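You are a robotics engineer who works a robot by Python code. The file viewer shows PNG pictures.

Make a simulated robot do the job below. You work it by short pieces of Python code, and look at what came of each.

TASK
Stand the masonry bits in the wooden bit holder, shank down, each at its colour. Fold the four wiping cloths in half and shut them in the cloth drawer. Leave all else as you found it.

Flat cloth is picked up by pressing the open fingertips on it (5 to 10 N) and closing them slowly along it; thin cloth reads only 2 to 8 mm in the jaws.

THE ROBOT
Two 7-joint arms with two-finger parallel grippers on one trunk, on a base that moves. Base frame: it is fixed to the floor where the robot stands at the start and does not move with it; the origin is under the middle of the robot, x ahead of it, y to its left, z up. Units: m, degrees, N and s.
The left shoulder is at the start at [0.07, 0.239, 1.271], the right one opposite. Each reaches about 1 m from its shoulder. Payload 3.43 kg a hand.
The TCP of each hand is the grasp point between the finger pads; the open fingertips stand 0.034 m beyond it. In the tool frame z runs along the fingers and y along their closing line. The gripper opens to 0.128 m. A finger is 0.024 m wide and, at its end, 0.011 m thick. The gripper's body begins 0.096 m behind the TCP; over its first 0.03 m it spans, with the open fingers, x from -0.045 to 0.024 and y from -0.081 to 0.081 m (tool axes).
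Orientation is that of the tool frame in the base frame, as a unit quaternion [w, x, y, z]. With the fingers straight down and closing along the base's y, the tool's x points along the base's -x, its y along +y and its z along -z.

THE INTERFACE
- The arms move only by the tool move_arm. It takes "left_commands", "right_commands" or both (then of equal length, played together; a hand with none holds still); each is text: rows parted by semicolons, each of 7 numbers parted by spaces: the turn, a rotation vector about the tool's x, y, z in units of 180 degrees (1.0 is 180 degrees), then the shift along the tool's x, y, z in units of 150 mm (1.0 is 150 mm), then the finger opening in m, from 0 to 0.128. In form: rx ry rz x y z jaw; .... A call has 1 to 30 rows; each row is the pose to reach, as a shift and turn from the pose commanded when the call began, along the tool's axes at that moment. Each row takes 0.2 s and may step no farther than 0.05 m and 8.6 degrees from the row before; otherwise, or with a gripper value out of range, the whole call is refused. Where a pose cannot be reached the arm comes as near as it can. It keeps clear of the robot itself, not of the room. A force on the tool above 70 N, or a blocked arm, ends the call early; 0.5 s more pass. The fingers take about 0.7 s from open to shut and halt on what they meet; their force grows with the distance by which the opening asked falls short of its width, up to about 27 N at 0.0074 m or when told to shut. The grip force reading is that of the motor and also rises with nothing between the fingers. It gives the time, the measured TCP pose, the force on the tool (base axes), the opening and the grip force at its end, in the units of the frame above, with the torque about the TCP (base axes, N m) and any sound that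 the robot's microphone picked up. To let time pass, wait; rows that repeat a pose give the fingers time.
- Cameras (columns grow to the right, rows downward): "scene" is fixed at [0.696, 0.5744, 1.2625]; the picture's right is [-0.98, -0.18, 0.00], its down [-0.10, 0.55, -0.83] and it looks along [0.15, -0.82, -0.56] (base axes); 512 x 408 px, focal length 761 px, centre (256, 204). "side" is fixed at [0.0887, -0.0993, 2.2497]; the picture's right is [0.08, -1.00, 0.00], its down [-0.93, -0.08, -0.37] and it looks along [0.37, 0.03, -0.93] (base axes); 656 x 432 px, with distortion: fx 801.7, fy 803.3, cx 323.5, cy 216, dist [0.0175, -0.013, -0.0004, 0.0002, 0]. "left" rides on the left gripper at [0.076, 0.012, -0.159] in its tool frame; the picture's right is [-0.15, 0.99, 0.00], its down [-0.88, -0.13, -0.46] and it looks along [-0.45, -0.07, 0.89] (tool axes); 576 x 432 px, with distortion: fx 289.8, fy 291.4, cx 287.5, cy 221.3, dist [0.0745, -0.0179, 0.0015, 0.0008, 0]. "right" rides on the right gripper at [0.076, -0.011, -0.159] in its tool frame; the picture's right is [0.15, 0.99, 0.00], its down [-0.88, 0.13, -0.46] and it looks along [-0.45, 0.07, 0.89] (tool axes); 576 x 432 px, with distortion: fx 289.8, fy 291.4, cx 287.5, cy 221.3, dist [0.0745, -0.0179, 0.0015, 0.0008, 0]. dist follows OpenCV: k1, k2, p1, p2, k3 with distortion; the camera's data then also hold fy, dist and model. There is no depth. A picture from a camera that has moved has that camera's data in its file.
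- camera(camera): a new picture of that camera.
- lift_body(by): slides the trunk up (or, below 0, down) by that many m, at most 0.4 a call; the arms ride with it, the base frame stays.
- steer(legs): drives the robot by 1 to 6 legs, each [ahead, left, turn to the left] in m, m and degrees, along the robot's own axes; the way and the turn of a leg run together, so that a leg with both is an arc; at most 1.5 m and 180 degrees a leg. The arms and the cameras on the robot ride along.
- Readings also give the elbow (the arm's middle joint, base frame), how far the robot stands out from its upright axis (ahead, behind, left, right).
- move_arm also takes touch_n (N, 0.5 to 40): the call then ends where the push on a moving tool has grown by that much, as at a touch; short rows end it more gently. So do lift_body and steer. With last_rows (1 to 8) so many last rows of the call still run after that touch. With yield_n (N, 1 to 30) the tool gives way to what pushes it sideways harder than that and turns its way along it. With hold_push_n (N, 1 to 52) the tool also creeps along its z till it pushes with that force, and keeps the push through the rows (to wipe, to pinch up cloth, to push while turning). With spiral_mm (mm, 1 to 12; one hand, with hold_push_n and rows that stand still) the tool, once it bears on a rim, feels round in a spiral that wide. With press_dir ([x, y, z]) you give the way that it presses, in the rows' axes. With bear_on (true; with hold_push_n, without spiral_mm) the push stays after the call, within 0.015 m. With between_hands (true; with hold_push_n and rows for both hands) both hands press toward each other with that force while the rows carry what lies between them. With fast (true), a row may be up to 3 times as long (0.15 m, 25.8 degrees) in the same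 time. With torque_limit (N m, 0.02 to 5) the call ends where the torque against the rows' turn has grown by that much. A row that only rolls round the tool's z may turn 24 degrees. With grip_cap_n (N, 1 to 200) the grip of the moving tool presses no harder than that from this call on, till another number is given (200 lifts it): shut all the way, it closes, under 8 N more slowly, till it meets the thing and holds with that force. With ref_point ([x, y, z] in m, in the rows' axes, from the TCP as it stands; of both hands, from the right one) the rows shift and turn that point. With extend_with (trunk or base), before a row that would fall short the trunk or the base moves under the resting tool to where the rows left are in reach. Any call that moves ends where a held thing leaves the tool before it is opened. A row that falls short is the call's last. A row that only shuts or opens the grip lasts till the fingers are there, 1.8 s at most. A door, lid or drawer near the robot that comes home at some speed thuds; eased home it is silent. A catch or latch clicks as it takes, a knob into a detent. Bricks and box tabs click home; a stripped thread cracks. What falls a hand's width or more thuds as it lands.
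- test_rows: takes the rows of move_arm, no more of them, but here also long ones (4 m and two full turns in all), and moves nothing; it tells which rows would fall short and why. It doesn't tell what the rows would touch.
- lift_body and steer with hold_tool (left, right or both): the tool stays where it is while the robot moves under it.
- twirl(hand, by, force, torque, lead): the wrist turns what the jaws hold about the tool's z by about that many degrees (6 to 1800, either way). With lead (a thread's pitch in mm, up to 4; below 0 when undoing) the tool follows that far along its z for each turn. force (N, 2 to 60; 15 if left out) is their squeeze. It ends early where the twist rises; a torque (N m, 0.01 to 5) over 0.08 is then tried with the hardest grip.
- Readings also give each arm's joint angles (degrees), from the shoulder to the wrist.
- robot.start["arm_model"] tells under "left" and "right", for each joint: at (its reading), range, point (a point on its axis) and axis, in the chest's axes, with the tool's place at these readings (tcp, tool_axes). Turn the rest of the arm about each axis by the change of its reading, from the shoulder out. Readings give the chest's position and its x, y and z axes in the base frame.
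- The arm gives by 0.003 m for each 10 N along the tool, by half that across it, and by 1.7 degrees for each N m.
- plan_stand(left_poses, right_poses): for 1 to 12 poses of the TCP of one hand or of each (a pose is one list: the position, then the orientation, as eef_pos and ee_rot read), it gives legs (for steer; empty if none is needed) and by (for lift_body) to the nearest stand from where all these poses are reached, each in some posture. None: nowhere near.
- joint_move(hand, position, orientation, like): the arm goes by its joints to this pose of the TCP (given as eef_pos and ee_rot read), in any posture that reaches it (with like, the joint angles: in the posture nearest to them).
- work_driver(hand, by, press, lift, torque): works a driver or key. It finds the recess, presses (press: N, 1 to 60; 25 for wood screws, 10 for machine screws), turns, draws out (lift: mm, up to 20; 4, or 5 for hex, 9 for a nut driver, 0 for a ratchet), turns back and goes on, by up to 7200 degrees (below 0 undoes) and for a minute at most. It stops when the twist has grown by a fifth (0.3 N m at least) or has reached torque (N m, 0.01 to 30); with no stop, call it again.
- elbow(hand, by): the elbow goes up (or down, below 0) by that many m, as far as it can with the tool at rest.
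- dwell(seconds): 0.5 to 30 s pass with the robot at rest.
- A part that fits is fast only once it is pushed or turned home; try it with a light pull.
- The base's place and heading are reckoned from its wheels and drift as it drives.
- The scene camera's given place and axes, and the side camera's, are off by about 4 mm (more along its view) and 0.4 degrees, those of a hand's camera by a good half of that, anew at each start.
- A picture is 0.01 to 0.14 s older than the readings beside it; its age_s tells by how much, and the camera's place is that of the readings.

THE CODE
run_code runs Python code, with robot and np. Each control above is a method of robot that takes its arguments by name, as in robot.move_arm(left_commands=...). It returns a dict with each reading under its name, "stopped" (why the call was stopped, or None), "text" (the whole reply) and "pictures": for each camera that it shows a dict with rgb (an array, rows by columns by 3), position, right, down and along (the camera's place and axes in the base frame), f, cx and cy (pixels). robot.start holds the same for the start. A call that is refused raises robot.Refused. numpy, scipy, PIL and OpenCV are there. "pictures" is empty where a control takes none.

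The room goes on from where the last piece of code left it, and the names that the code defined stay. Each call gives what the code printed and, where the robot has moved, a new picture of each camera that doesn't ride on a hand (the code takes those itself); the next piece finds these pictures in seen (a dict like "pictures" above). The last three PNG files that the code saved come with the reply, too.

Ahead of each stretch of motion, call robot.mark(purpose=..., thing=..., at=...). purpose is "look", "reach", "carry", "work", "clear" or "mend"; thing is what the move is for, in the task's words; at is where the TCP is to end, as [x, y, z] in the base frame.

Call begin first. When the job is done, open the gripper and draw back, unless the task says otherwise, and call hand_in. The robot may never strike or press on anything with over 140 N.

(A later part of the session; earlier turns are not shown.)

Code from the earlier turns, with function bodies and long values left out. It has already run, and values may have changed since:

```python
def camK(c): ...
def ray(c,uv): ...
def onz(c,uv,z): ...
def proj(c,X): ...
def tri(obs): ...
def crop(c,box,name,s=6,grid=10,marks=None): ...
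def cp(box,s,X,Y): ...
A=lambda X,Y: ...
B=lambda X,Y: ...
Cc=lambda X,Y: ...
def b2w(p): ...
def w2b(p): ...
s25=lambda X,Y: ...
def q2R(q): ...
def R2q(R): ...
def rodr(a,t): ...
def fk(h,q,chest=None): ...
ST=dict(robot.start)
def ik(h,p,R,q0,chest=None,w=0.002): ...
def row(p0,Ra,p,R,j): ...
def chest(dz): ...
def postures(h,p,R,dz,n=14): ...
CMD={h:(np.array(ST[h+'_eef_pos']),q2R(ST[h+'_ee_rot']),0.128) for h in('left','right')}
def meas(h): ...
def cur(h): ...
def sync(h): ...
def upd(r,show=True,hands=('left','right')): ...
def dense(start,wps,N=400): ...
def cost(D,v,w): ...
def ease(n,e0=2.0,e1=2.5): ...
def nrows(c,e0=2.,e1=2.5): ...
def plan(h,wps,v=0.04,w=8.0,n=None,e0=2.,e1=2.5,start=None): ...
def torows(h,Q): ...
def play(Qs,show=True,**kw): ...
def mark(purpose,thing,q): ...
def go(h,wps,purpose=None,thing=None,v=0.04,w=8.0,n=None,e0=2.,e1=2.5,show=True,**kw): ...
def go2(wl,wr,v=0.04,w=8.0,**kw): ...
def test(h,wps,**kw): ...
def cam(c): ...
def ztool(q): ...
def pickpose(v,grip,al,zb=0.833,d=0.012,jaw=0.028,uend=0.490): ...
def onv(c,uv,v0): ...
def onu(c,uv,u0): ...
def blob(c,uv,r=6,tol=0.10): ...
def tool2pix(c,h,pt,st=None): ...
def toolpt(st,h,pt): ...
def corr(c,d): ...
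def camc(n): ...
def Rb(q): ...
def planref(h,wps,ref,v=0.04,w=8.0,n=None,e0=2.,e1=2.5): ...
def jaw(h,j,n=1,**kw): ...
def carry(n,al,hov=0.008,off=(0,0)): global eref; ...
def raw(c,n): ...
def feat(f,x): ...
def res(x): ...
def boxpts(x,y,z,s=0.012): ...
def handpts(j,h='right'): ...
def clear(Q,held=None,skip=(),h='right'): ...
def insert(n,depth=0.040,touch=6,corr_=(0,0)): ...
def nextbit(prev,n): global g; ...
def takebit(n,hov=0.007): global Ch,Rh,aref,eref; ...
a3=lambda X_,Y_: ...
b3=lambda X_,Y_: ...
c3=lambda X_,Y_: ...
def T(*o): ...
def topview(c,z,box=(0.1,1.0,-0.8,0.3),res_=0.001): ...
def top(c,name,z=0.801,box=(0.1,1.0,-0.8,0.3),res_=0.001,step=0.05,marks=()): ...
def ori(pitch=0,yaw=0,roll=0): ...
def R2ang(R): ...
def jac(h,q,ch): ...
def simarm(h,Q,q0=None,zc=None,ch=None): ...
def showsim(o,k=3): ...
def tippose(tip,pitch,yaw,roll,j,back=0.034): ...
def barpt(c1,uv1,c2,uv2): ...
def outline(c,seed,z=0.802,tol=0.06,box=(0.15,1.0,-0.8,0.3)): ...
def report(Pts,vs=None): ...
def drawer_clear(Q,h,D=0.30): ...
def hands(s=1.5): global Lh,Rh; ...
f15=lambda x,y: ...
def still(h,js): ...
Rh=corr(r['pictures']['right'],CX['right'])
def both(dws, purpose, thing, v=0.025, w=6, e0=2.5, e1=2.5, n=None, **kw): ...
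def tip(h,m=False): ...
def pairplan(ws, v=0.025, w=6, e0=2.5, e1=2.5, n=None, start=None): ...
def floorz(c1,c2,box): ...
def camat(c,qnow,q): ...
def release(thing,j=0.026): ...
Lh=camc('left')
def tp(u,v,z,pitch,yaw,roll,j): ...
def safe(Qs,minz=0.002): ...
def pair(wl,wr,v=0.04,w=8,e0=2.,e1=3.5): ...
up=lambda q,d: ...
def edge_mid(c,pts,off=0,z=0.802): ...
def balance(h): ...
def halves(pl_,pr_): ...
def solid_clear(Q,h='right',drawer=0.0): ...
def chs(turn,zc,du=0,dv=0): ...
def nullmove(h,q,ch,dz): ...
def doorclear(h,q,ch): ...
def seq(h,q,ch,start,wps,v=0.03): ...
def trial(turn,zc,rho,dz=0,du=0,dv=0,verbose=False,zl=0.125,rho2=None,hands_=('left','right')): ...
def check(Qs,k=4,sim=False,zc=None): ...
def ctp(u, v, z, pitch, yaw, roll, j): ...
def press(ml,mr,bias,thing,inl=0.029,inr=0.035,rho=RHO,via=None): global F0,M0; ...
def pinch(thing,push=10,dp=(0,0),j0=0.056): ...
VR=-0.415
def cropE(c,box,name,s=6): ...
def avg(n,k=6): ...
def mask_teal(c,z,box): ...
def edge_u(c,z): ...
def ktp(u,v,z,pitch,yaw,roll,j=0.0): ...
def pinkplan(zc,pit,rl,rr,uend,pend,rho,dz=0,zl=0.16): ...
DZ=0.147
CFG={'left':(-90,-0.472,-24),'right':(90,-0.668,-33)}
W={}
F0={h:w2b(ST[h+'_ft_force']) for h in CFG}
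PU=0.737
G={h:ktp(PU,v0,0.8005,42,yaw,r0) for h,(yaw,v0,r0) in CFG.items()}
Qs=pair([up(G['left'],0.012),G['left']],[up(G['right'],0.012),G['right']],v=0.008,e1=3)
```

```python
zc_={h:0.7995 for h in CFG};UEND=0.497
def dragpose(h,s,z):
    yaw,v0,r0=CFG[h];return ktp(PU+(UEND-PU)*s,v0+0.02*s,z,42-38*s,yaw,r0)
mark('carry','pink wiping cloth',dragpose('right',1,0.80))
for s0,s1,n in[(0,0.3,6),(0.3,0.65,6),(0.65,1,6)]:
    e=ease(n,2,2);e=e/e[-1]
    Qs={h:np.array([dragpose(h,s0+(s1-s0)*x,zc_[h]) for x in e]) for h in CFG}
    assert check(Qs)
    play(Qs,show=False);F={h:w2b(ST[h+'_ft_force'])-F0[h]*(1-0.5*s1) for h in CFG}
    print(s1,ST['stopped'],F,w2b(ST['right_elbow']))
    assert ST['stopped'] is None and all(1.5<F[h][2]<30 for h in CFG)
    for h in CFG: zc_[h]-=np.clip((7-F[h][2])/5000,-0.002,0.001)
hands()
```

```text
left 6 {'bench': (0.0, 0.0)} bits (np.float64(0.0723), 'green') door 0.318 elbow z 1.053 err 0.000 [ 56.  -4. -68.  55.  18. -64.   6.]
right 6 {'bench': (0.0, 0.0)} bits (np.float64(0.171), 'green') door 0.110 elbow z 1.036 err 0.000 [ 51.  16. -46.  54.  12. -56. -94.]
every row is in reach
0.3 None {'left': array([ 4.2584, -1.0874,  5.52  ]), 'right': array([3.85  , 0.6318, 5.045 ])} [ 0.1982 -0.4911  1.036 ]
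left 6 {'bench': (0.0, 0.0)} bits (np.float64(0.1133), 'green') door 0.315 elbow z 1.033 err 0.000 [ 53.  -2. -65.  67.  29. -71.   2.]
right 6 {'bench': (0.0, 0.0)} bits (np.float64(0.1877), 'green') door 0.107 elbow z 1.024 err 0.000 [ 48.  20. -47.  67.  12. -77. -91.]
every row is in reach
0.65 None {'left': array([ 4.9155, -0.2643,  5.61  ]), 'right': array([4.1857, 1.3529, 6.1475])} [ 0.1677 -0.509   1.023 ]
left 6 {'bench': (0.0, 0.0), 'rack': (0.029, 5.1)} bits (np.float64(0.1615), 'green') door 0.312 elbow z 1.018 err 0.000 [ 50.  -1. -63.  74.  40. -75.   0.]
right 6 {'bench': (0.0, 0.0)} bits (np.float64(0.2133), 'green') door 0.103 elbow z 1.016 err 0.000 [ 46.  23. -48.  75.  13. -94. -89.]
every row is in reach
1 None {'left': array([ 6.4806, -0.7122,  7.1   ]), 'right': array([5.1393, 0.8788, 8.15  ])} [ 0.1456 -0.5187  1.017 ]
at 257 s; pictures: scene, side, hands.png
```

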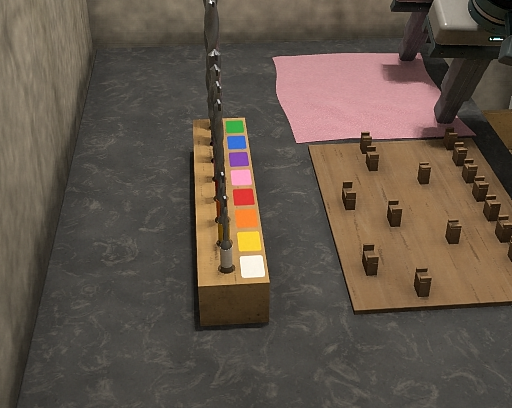

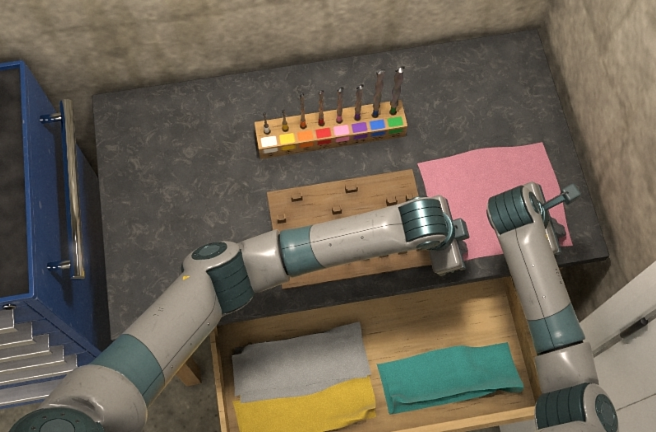

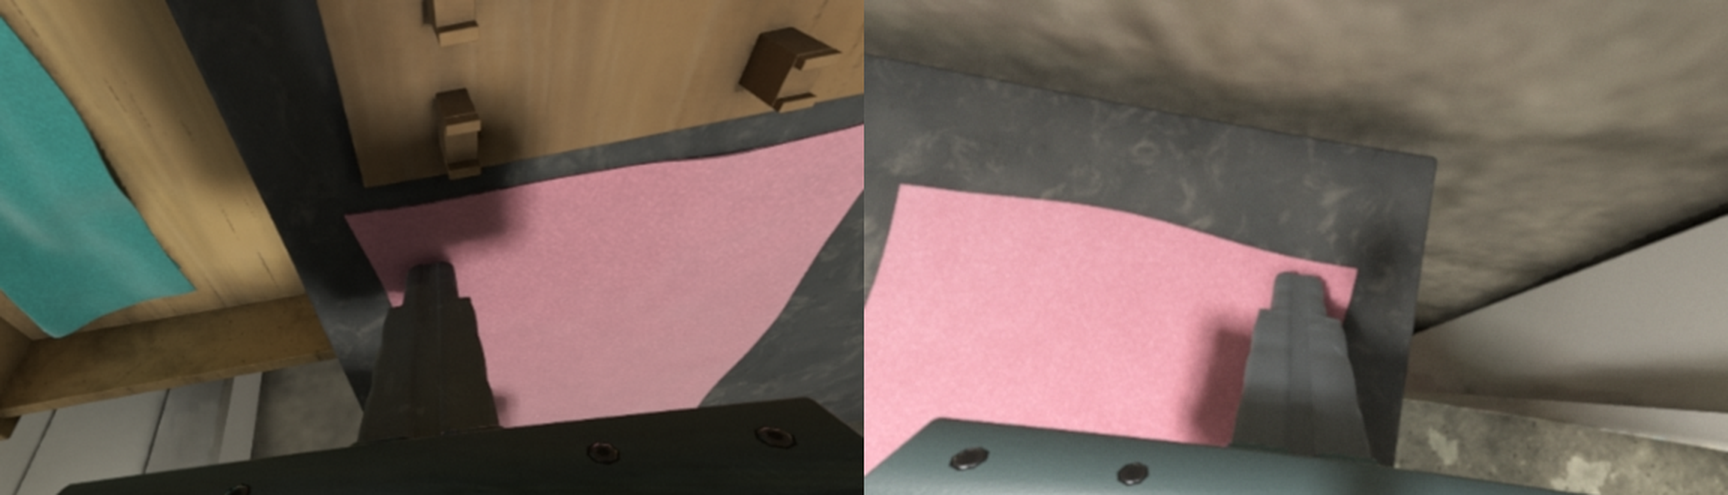

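```python
mr,dr=edge_mid(Rh,[(1357,268),(900,184)],864)
nl=w2b(onz(Lh,f15(344,215),0.802));Sd=avg('side',3);Cd=avg('scene',3)
print(nl,w2b(onz(Sd,(418.3,162.7),0.802)),w2b(onz(Cd,(297,141.3),0.802)),'far right',w2b(onz(Sd,(542.5,143),0.802)),w2b(onz(Cd,(273.5,57.5),0.802)))
e1=w2b(onz(Lh,f15(862,124),0.802));print(e1)
ml=nl+np.array([0.1115,0,0]);ml[1]=nl[1]+(e1[1]-nl[1])*0.1115/(e1[0]-nl[0]);print(ml,mr)
J=0.048
lift_=lambda h:[up(cur(h),0.035)]
press(ml,mr,-0.003,'pink wiping cloth',inl=0.026,inr=0.034,rho=14,via=(lift_('left'),lift_('right')));hands()
```

```text
[array([ 0.4819, -0.678 ,  0.802 ]), array([ 0.7076, -0.6791,  0.802 ])] len 0.2257 ang -0.3
[ 0.4771 -0.4175  0.802 ] [ 0.6978 -0.4246  0.802 ] [ 0.6964 -0.4263  0.802 ] far right [ 0.6985 -0.6805  0.802 ] [ 0.6992 -0.6808  0.802 ]
[ 0.6787 -0.4191  0.802 ]
[ 0.5886 -0.4184  0.802 ] [ 0.5948 -0.6786  0.802 ]
left 6 {'bench': (0.005, 5.1)} bits (np.float64(0.1181), 'green') door 0.312 elbow z 1.021 err 0.000 [ 60.  -7. -60.  47.  50. -78. -16.]
right 6 {'bench': (0.005, 5.1)} bits (np.float64(0.2003), 'green') door 0.098 elbow z 1.021 err 0.000 [  64.    8.  -41.   29.   27.  -82. -106.]
every row is in reach
[-0.0001 -0.0006 -0.0009  0.3412  0.0443  0.0332 -0.001 ] [ 0.0014 -0.0002 -0.0015 -0.0985 -0.1551  0.0107 -0.0005]
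t 260.6 stopped None chest z 1.2803 []
  left [  0.5864  -0.447    0.837    0.0508 -89.8496 -13.7553   0.0473] F [-0.3  3.3 10.6] grip 0.1 elb [ 0.467 -0.071  1.086] q [60.3, -6.9, -60.2, 47.0, 50.2, -77.6, -16.4]
  right [  0.5916  -0.6479   0.8375   0.1922  90.3158 -14.1115   0.0473] F [0.9 1.1 7.7] grip 0.0 elb [ 0.276 -0.468  1.118] q [64.3, 8.2, -41.2, 28.8, 26.4, -81.6, -106.4]
[(0.0065, array([-1.1,  3. ,  9.5])), (-0.0122, array([0.9, 0.4, 6.8]))]
at 261 s; pictures: scene, side, hands.png
```

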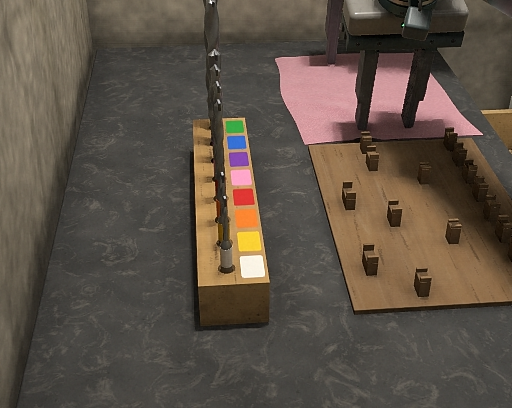

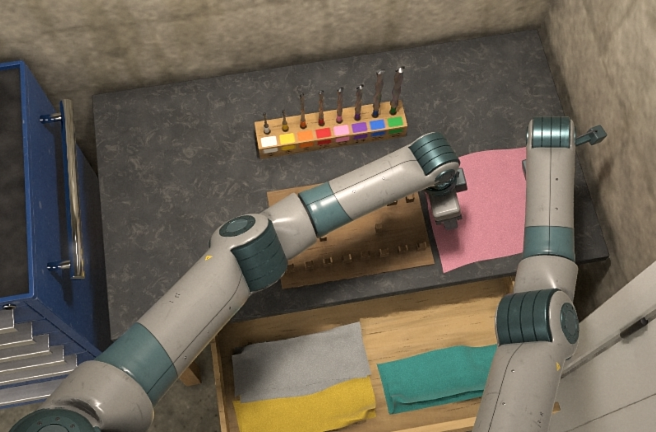

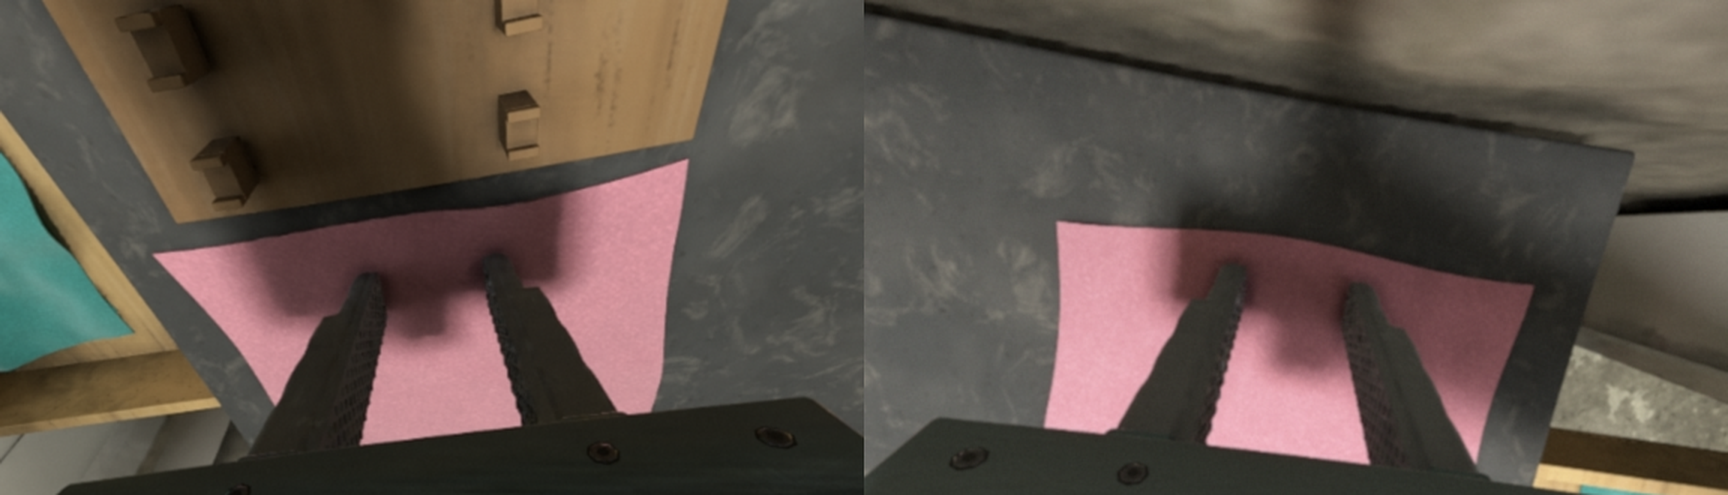

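```python
ml,dl=edge_mid(Lh,[(152,253),(689,159)]);mr,dr=edge_mid(Rh,[(1534,286),(1057,221)],864)
print((tip('left',1)-ml)@dl,(tip('right',1)-mr)@dr)
pinch('pink wiping cloth',dp=(0.05,-0.1),j0=0.048)
```

```text
[array([ 0.4684, -0.4182,  0.802 ]), array([ 0.6906, -0.4132,  0.802 ])] len 0.2223 ang 1.3
[array([ 0.4784, -0.6781,  0.802 ]), array([ 0.7036, -0.6742,  0.802 ])] len 0.2252 ang 1.0
0.006024772008786614 0.0010446233937786644
t 267.6 stopped None chest z 1.2802 []
  left [  0.5862  -0.4476   0.837    0.1415 -90.0934 -14.1086   0.004 ] F [0.6 1.1 9.9] grip 2.9 elb [ 0.467 -0.07   1.084] q [60.1, -6.8, -60.1, 47.3, 49.9, -77.4, -16.5]
  right [  0.5914  -0.6485   0.8375   0.5008  90.0247 -13.9873   0.0021] F [0.2 1.4 9.9] grip 27.2 elb [ 0.273 -0.469  1.116] q [64.0, 8.5, -41.0, 29.6, 26.4, -81.6, -106.1]
at 268 s; pictures: scene, side, hands.png
```

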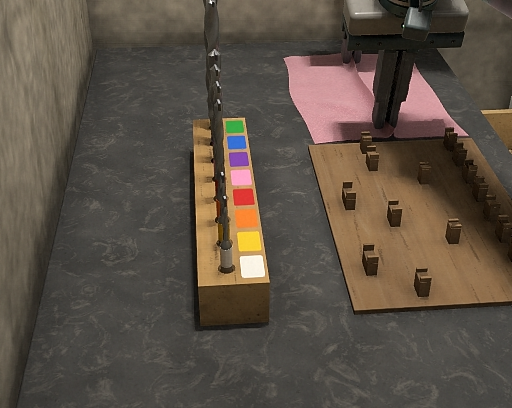

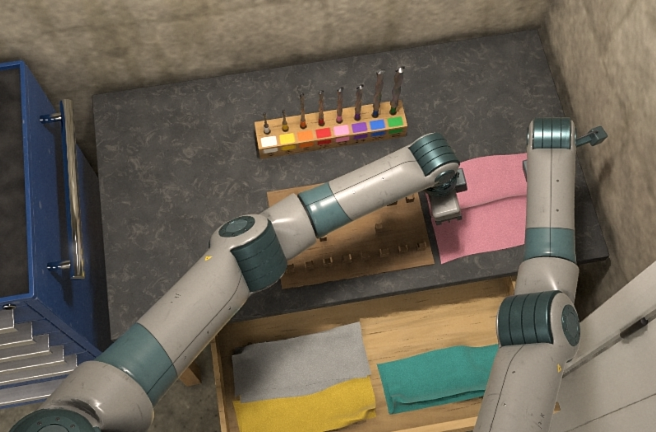

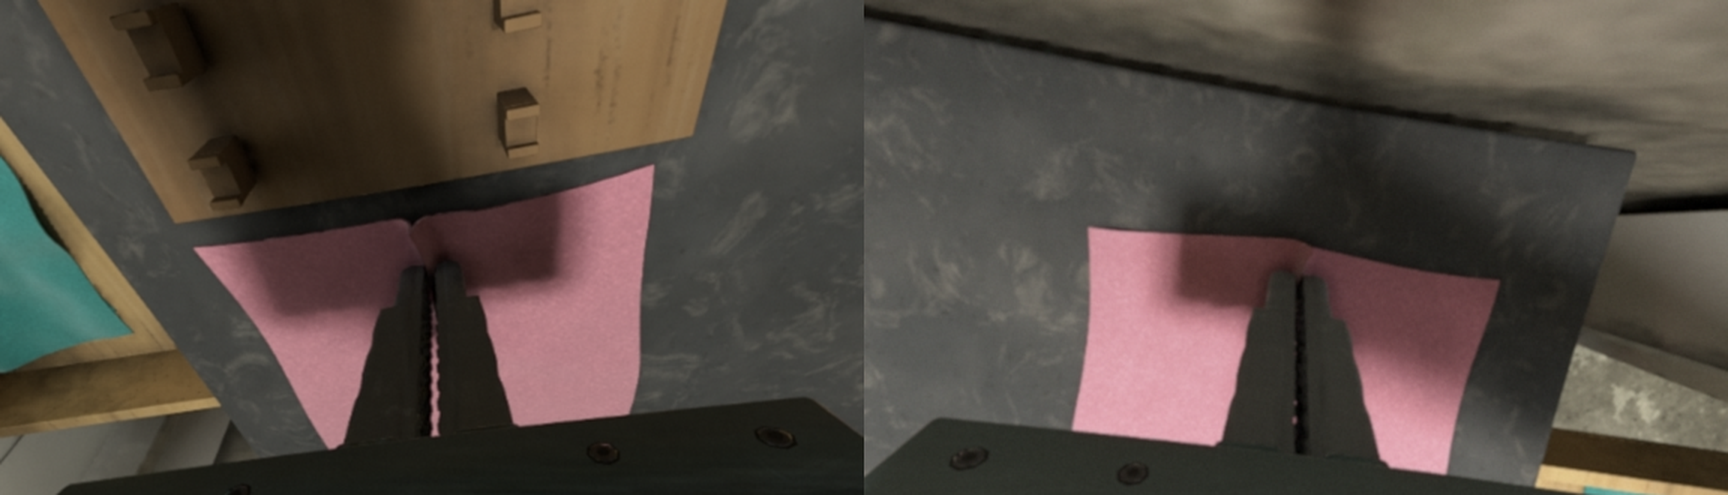

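```python
halves([(193,247),(654,165)],[(1499,280),(1087,227)])
mark('work','pink wiping cloth',up(cur('right'),0.15))
play({h:[up(cur(h),0.004),up(cur(h),0.008)] for h in('left','right')})
upd(robot.lift_body(by=0.145));sync('left');sync('right');hands()
Cn=camc('scene');crop(Cn,(320,0,450,120),'a.png',6)
```

```text
left near 0.099 far 0.092 v out 0.038 0.041
right near 0.096 far 0.099 v out -0.022 -0.018
t 269.5 stopped None chest z 1.2801 []
  left [  0.5866  -0.4483   0.8399   0.0817 -90.1771 -13.8505   0.0021] F [ 1.2 -0.3  1.2] grip 26.8 elb [ 0.469 -0.07   1.085] q [60.2, -6.5, -60.0, 48.2, 49.9, -78.1, -16.0]
  right [  0.5901  -0.6491   0.8408   0.4108  90.0355 -14.0568   0.0021] F [0.7 1.3 1.1] grip 26.9 elb [ 0.268 -0.474  1.111] q [63.3, 9.4, -41.0, 32.7, 26.4, -83.5, -105.4]
t 271.6 stopped None chest z 1.4251 []
  left [  0.586   -0.4485   0.984    0.0817 -90.1771 -13.8505   0.0021] F [1.3 0.1 1.4] grip 27.1 elb [ 0.469 -0.07   1.229] q [60.2, -6.5, -60.2, 48.3, 50.0, -78.0, -15.9]
  right [  0.5901  -0.6486   0.9849   0.3994  89.9455 -14.0485   0.0021] F [0.3 0.9 1. ] grip 27.0 elb [ 0.268 -0.474  1.256] q [63.3, 9.5, -41.4, 32.7, 26.8, -83.5, -105.2]
at 273 s; pictures: scene, side, hands.png, a.png
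```

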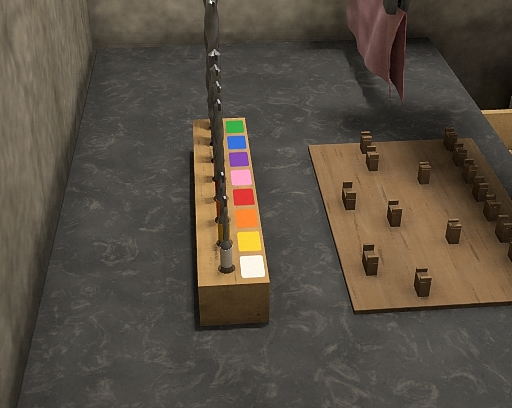

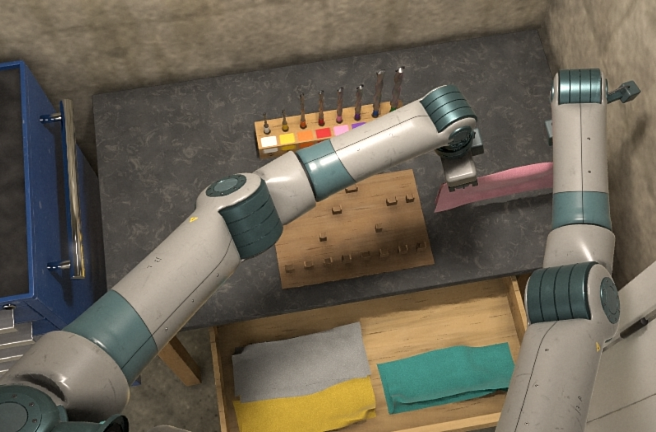

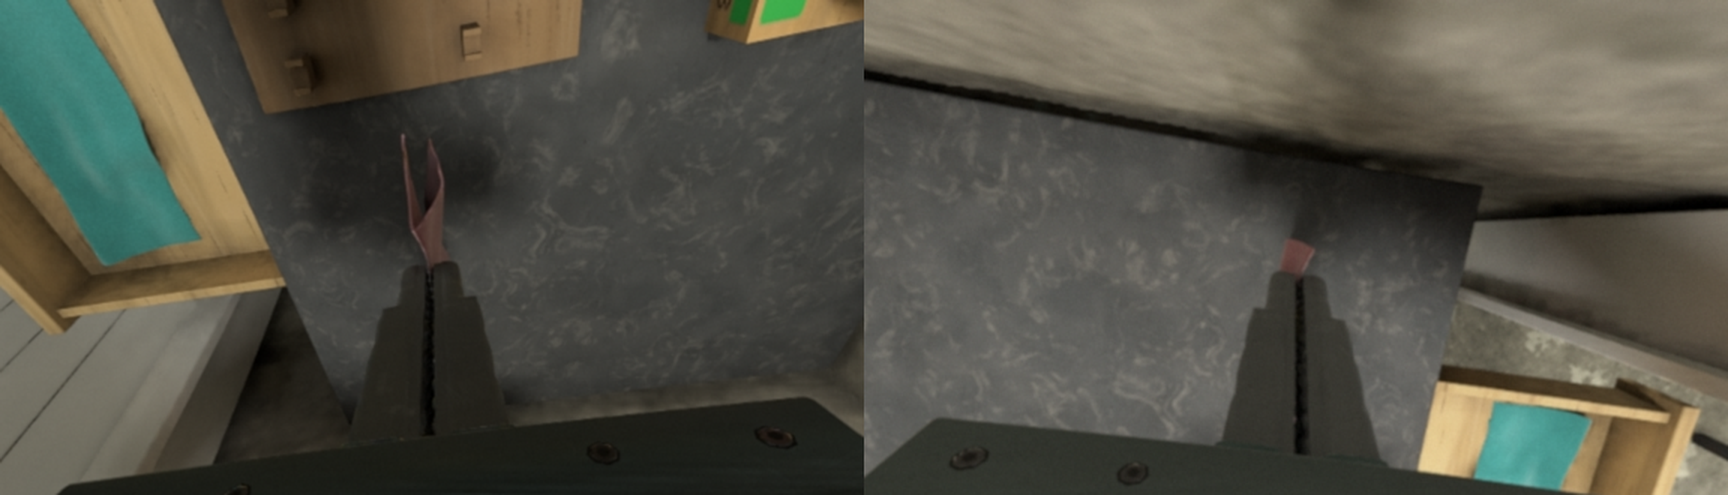

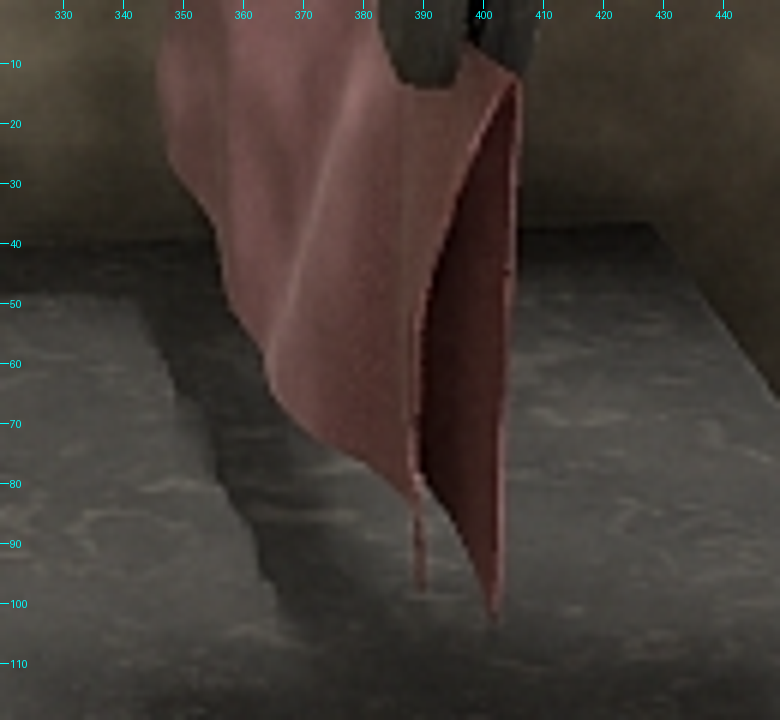

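```python
VR=-0.418;rho=14
Qa=pairplan([[0.49,-0.50,0.95,3,-rho],[0.418,VR,0.93,10,-rho],[0.418,VR,0.83,16,-rho]],v=0.03,e1=1.5)
sv=dict(CMD)
for h in Qa: q=Qa[h][-1];CMD[h]=(b2w(q[:3]),ori(*q[3:6]),q[6])
Qb=pairplan([[0.416,VR,0.788,17,-rho],[0.365,VR,0.777,16,-rho],[0.300,VR,0.721,14,-rho]],v=0.015,e0=0.5,e1=2)
CMD.update(sv)
Qs={h:np.vstack([Qa[h],Qb[h]]) for h in Qa}
assert check(Qs);safe(Qs,0.008)
mark('carry','pink wiping cloth',Qs['right'][-1]);play(Qs)
hands();Sd=avg('side',3);top(Sd,'a.png',z=0.697,box=(0.15,0.5,-0.62,-0.15),res_=0.0005)
```

```text
left 25 {'bench': (0.022, 12.6), 'floor': (0.014, 23.8)} bits (np.float64(0.1403), 'green') door 0.325 elbow z 1.042 err 0.000 [ 26.   1. -86.  82.   8. -76.  26.]
right 25 {'bench': (0.022, 12.6), 'sideR': (0.026, 17.7), 'floor': (0.014, 23.8)} bits (np.float64(0.225), 'green') door 0.091 elbow z 1.065 err 0.000 [  8.  34. -40.  95.  15. -67. -80.]
every row is in reach
t 279.1 stopped None chest z 1.4253 []
  left [  0.2906  -0.3106   0.7549  13.7689 -89.7361 -13.7812   0.0021] F [2.  0.2 2.2] grip 27.0 elb [0.332 0.064 1.042] q [26.0, 1.0, -84.6, 82.0, 7.9, -76.5, 24.8]
  right [  0.2901  -0.5111   0.7551  13.9982  90.1482 -13.737    0.0021] F [0.9 0.6 0.9] grip 26.8 elb [-0.095 -0.477  1.067] q [7.8, 34.4, -39.5, 94.9, 15.4, -67.7, -80.2]
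at 279 s; pictures: scene, side, hands.png, a.png
```

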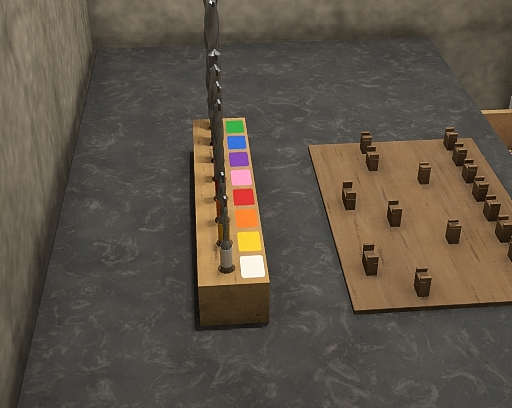

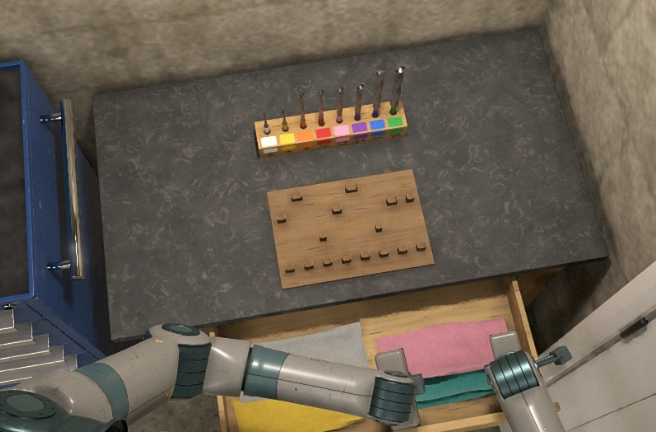

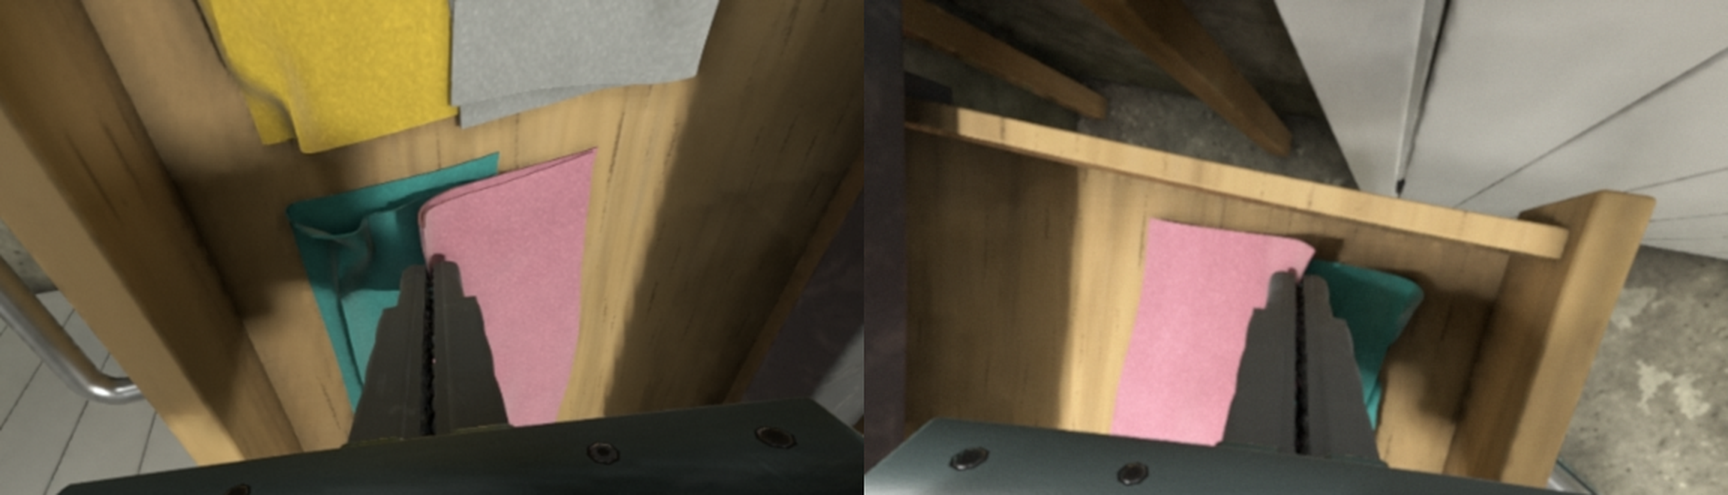

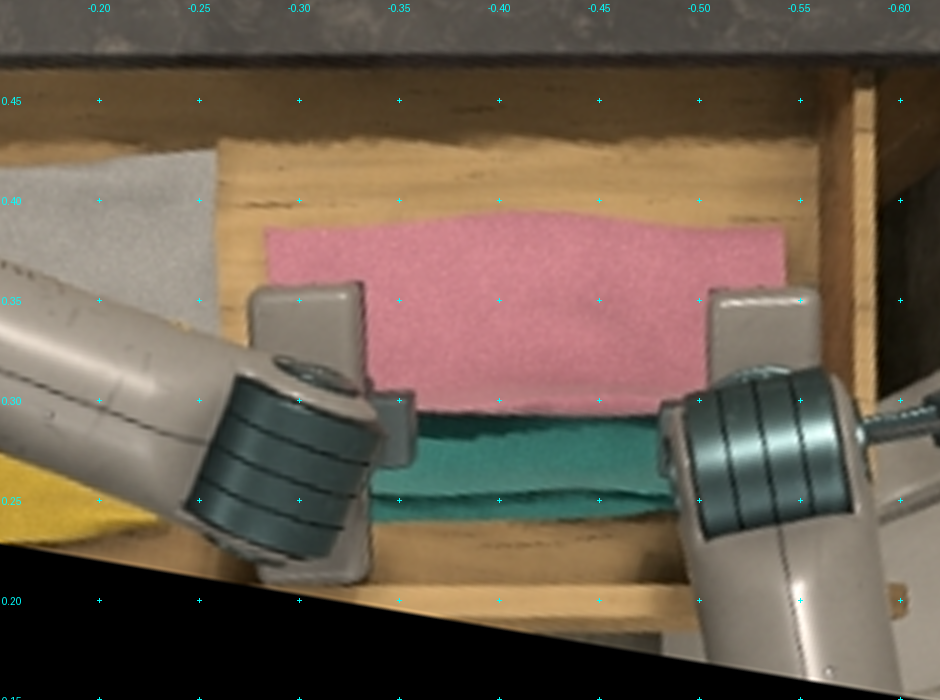

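```python
release('pink wiping cloth',0.026)
tl,tr=tip('left'),tip('right')
Qs=pair([tp(tl[0],tl[1]+0.005,0.78,13,-90,-14,0.026),tp(0.34,-0.22,0.87,8,-95,-8,0.03),tp(0.47,0.02,0.90,0,-100,0,0.03)],
        [tp(tr[0],tr[1]+0.008,0.775,14,90,-14,0.026),tp(0.27,-0.45,0.815,25,90,-10,0.03),tp(0.215,-0.33,0.812,48,90,-3,0.032)],v=0.04,e1=2.5)
print([round(float(np.linalg.norm(a[:3]-b[:3])),3) for a,b in zip(Qs['left'],Qs['right'])])
ok=check(Qs,sim=True)
```

```text
[0.201, 0.207, 0.218, 0.233, 0.252, 0.274, 0.297, 0.322, 0.348, 0.376, 0.404, 0.433, 0.451, 0.458]
left 14 {'floor': (0.025, 0.0)} bits (np.float64(0.2821), 'white') door 0.369 elbow z 1.043 err 0.000 [ 36.  50. -69. 125.  50. -90.  -3.]
   0 [ 26.   2. -84.  84.   9. -78.  24.] elb [0.338 0.065 1.043] wr [ 0.236 -0.253  0.99 ] err 0.000
   4 [ 32.  13. -79. 110.  22. -96.  19.] elb [0.409 0.123 1.069] wr [ 0.292 -0.192  1.107] err 0.000
   8 [ 34.  31. -74. 123.  37. -97.  11.] elb [0.467 0.239 1.116] wr [ 0.381 -0.087  1.149] err 0.000
   12 [ 36.  49. -69. 125.  50. -91.  -2.] elb [0.487 0.35  1.185] wr [0.465 0.013 1.169] err 0.000
   13 [ 36.  50. -69. 125.  50. -90.  -3.] elb [0.487 0.357 1.191] wr [0.47 0.02 1.17] err 0.000
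right 14 {'front': (0.019, 12.6), 'sideR': (0.027, 0.0), 'floor': (0.019, 0.0)} bits (np.float64(0.4406), 'green') door 0.133 elbow z 1.067 err 0.000 [-30.  36. -30. 120. -11. -31. -64.]
   0 [  8.  34. -40.  96.  15. -69. -80.] elb [-0.092 -0.479  1.067] wr [ 0.234 -0.453  0.983] err 0.000
   4 [  2.  39. -37. 112.  15. -72. -76.] elb [-0.139 -0.488  1.082] wr [ 0.192 -0.425  1.045] err 0.000
   8 [-13.  41. -34. 121.   5. -55. -69.] elb [-0.224 -0.457  1.093] wr [ 0.098 -0.375  1.033] err 0.000
   12 [-29.  37. -30. 121. -10. -33. -64.] elb [-0.294 -0.392  1.102] wr [ 0.019 -0.324  0.995] err 0.000
   13 [-30.  36. -30. 120. -11. -31. -64.] elb [-0.299 -0.386  1.103] wr [ 0.014 -0.321  0.992] err 0.000
every row is in reach
at 280 s; pictures: scene, side
```

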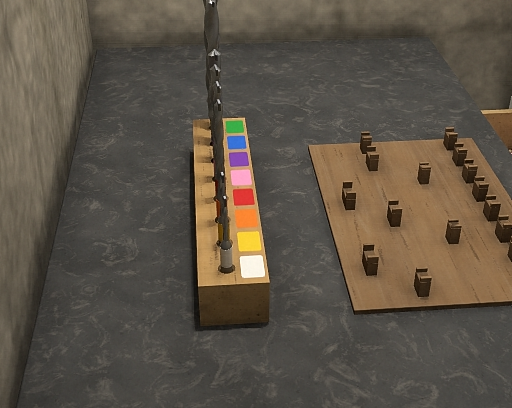

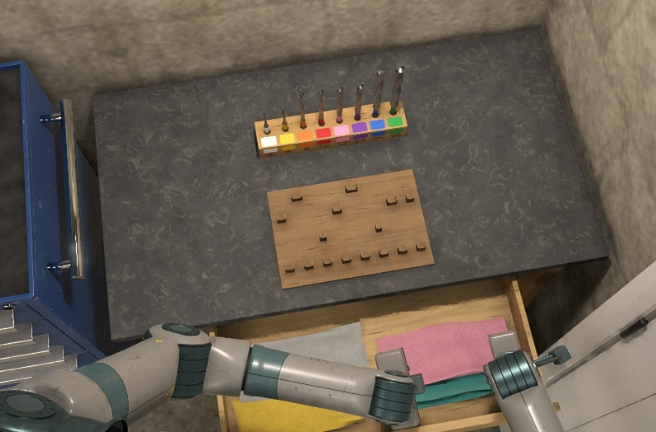

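```python
hands()
La2=camat(Lh,meas('left'),[0.2908,-0.0263,0.8456,-9.91,-90.13,-0.1]);Ra2=camat(Rh,meas('right'),[0.2901,-0.2263,0.8451,-9.9,89.95,0.05])
print('rod end',T((La2,f15(175,288)),(Ra2,f15(1615-864,163))))
for p in[(175,288),(0,378),(72,377),(20,420),(0,432),(243,388),(150,480)]: print(p,w2b(onz(La2,f15(*p),0)))
for p in[(1615,163),(1727,182),(1727,0),(1600,0)]: print(p,w2b(onz(Ra2,f15(p[0]-864,p[1]),0)))
def pushpose(ubar,pitch,v=-0.268):
    # closed fingers, far face touching the bar 18 mm above the tips
    q=tp(0,v,0,pitch,90,0,0.0);R=Rb(q);z=R[:,2];n=R[:,1]*np.sign(R[0,1])
    t=np.array([ubar,v,0.7255])-n*(0.006+0.0105)+z*0.018
    return tp(*t,pitch,90,0,0.0)
for pit in(0,10):
    p0_=pushpose(0.135,pit)
    w=[tp(tr[0],tr[1]+0.008,0.775,14,90,-14,0.026),tp(0.27,-0.45,0.815,10,90,-10,0.01),tp(0.12,-0.29,0.815,pit,90,0,0),p0_+[-0.008,0,0.05,0,0,0,0],p0_]
    Q=plan('right',w);Q2=plan('right',[pushpose(0.4425,22)],start=p0_)
    showsim(simarm('right',np.vstack([Q,Q2])),4);print(drawer_clear(Q,'right'))
```

```text
rod end (array([-0.6215, -0.2901,  0.0111]), [0.0019, 0.0019])
(175, 288) [-0.6296 -0.2934  0.    ]
(0, 378) [-1.4182 -0.5552  0.    ]
(72, 377) [-1.1403 -0.5645  0.    ]
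(20, 420) [-1.4623 -0.731   0.    ]
(0, 432) [-1.5866 -0.7823  0.    ]
(243, 388) [-0.5533 -0.6327  0.    ]
(150, 480) [-1.0829 -1.0224  0.    ]
(1615, 163) [-0.6349 -0.2899  0.    ]
(1727, 182) [-0.9702 -0.2812  0.    ]
(1727, 0) [-0.7131 -0.6114  0.    ]
(1600, 0) [-0.4295 -0.5689  0.    ]
   0 [  8.  35. -39.  97.  15. -70. -80.] elb [-0.093 -0.48   1.068] wr [ 0.235 -0.452  0.99 ] err 0.000
   4 [  3.  36. -39. 119.  20. -91. -72.] elb [-0.124 -0.475  1.069] wr [ 0.2   -0.38   1.078] err 0.000
   8 [ -8.  35. -44. 129.  17. -97. -65.] elb [-0.184 -0.429  1.06 ] wr [ 0.126 -0.295  1.074] err 0.000
   12 [-11.  30. -47. 114.  12. -84. -66.] elb [-0.188 -0.395  1.046] wr [ 0.119 -0.268  0.978] err 0.000
   16 [ -2.  23. -47. 105.  11. -79. -69.] elb [-0.112 -0.378  1.021] wr [ 0.204 -0.268  0.972] err 0.000
   20 [  9.  14. -47.  90.  10. -67. -72.] elb [-0.013 -0.356  1.012] wr [ 0.309 -0.268  0.957] err 0.000
   22 [ 11.  12. -47.  85.  10. -64. -72.] elb [ 0.01  -0.35   1.014] wr [ 0.333 -0.268  0.953] err 0.000
{'front': (0.039, 4.4), 'sideL': (0.248, 11.9), 'sideR': (0.029, 0.0), 'floor': (0.026, 0.0), 'bar': (0.007, 11.9)}
   0 [  8.  35. -39.  97.  15. -70. -80.] elb [-0.093 -0.481  1.068] wr [ 0.235 -0.452  0.991] err 0.000
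   4 [  2.  37. -39. 120.  19. -88. -72.] elb [-0.136 -0.475  1.072] wr [ 0.189 -0.379  1.076] err 0.000
   8 [-14.  38. -43. 131.  11. -85. -65.] elb [-0.225 -0.432  1.079] wr [ 0.084 -0.295  1.07 ] err 0.000
   12 [-16.  33. -46. 115.   5. -71. -65.] elb [-0.226 -0.394  1.061] wr [ 0.075 -0.268  0.971] err 0.000
   16 [ -5.  24. -46. 106.   7. -71. -69.] elb [-0.136 -0.376  1.025] wr [ 0.179 -0.268  0.965] err 0.000
   20 [  8.  14. -47.  90.   9. -66. -72.] elb [-0.017 -0.354  1.011] wr [ 0.305 -0.268  0.955] err 0.000
   22 [ 11.  11. -46.  85.   9. -64. -73.] elb [ 0.01  -0.349  1.013] wr [ 0.333 -0.268  0.953] err 0.000
{'front': (0.038, 4.4), 'sideL': (0.252, 11.9), 'sideR': (0.029, 0.0), 'floor': (0.026, 0.0), 'bar': (0.005, 10.9)}
at 280 s; pictures: hands.png
```

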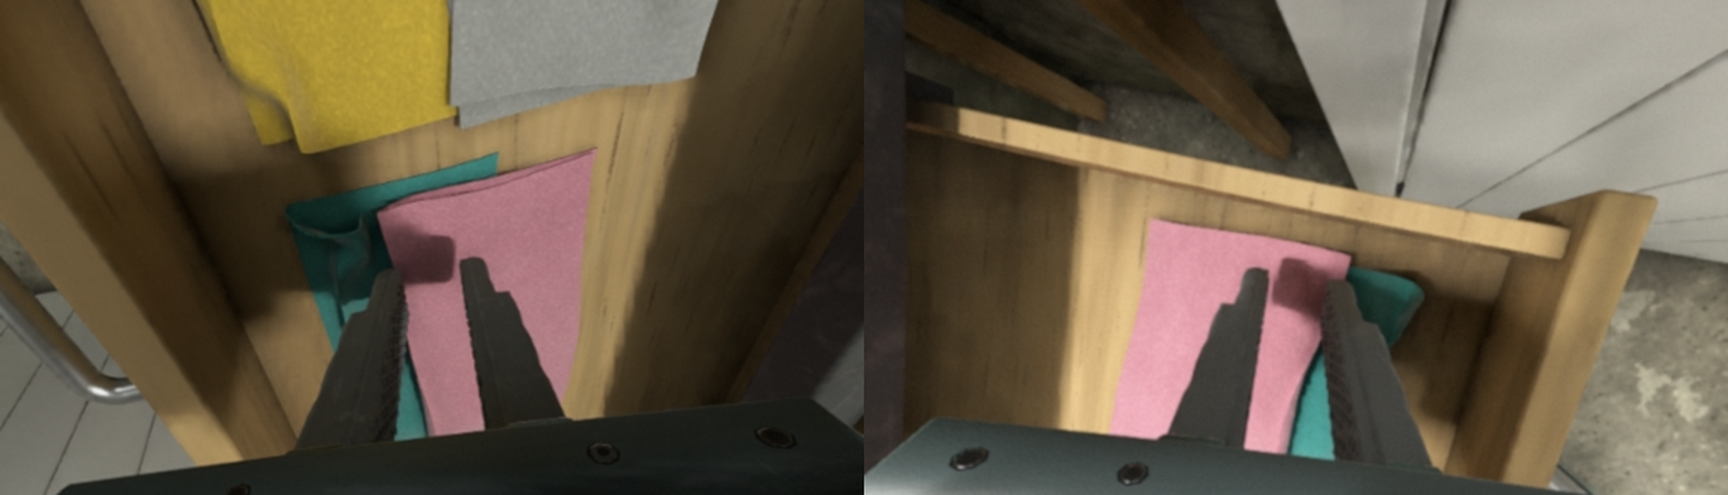

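```python
import inspect
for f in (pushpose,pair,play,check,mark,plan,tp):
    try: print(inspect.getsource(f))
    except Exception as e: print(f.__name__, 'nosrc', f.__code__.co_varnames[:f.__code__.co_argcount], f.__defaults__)
print(tl,tr)
print(cur('left'),cur('right'))
print(pushpose(0.135,0),pushpose(0.44,22))
wl=[tp(tl[0],tl[1]+0.005,0.78,13,-90,-14,0.026),tp(0.34,-0.22,0.87,8,-95,-8,0.03),tp(0.47,0.02,0.90,0,-100,0,0.03)]
p0_=pushpose(0.135,0)
wr=[tp(tr[0],tr[1]+0.008,0.775,14,90,-14,0.026),tp(0.27,-0.45,0.815,10,90,-10,0.01),tp(0.12,-0.29,0.815,0,90,0,0),p0_+[-0.008,0,0.05,0,0,0,0],p0_]
Qs=pair(wl,wr)
print(type(Qs))
check(Qs)
```

```text
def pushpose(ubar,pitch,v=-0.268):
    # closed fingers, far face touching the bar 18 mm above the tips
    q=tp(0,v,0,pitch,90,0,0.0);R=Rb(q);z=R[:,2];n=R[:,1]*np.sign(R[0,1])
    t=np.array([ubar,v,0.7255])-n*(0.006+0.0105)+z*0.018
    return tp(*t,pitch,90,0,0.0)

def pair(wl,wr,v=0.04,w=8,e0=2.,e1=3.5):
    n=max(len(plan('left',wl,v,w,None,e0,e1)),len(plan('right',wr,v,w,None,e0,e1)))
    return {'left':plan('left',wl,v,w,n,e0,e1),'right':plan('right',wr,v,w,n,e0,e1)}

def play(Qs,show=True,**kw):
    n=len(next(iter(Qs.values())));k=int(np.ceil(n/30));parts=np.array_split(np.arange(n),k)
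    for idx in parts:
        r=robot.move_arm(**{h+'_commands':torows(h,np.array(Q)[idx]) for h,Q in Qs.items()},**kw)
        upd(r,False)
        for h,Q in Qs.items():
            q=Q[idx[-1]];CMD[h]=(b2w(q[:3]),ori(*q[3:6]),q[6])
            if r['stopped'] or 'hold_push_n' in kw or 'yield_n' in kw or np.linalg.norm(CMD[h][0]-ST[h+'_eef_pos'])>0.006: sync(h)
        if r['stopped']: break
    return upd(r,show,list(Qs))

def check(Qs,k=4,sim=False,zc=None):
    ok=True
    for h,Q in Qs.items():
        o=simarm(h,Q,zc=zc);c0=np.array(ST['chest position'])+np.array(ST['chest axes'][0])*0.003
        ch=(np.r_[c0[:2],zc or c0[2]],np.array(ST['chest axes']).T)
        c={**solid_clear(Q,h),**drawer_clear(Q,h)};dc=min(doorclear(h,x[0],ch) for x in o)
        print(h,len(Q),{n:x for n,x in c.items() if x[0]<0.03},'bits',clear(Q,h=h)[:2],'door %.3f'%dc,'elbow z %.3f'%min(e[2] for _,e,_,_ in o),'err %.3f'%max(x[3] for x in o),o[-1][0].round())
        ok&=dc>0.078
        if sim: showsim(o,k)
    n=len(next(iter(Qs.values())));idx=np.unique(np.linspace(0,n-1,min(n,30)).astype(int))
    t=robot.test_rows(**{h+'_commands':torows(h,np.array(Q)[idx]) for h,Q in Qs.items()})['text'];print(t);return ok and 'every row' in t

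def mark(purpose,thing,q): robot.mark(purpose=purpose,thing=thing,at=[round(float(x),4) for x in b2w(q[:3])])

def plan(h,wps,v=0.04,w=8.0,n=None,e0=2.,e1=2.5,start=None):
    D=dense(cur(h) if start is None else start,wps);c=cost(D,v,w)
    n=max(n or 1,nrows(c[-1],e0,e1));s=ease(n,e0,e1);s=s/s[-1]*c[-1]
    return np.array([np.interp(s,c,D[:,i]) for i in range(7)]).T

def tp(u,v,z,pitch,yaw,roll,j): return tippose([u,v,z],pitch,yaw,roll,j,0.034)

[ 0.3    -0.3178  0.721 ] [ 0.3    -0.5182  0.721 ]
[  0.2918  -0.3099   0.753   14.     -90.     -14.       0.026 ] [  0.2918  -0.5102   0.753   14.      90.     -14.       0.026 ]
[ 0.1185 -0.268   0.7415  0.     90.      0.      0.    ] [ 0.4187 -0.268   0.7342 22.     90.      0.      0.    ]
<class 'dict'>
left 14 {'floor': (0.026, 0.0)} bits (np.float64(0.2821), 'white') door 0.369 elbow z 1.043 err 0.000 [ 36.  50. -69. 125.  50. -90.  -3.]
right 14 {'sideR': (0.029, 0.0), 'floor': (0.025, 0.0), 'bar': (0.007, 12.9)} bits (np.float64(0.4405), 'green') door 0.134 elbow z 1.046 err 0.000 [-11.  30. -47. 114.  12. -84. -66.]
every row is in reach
at 280 s; pictures: scene, side
```

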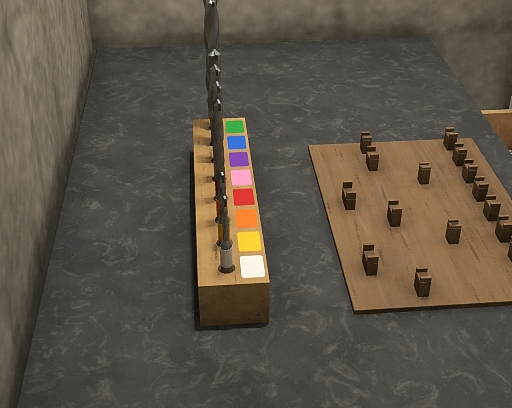

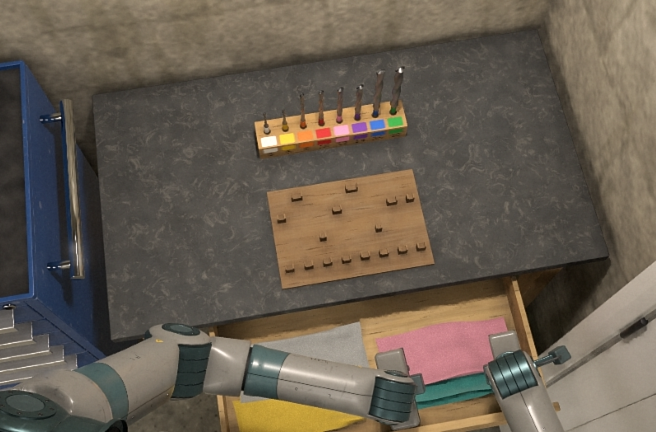

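```python
mark('reach','cloth drawer handle',p0_)
r=play(Qs)
print(tip('left'),tip('right'))
hands()
```

```text
t 283.8 stopped None chest z 1.4257 []
  left [  0.4691   0.0201   0.9344  -0.2268 -99.7055  -0.2826   0.0292] F [-0.  -0.1  0.9] grip 0.0 elb [0.487 0.359 1.192] q [36.2, 49.9, -69.1, 125.4, 50.6, -89.8, -2.2]
  right [ 0.1166 -0.2685  0.744  -0.1607 90.0521  0.0206  0.    ] F [0.  0.  0.7] grip 21.2 elb [-0.191 -0.394  1.048] q [-10.8, 30.6, -47.1, 114.2, 11.9, -84.1, -66.7]
[0.47 0.02 0.9 ] [ 0.1185 -0.268   0.7075]
at 284 s; pictures: scene, side, hands.png
```

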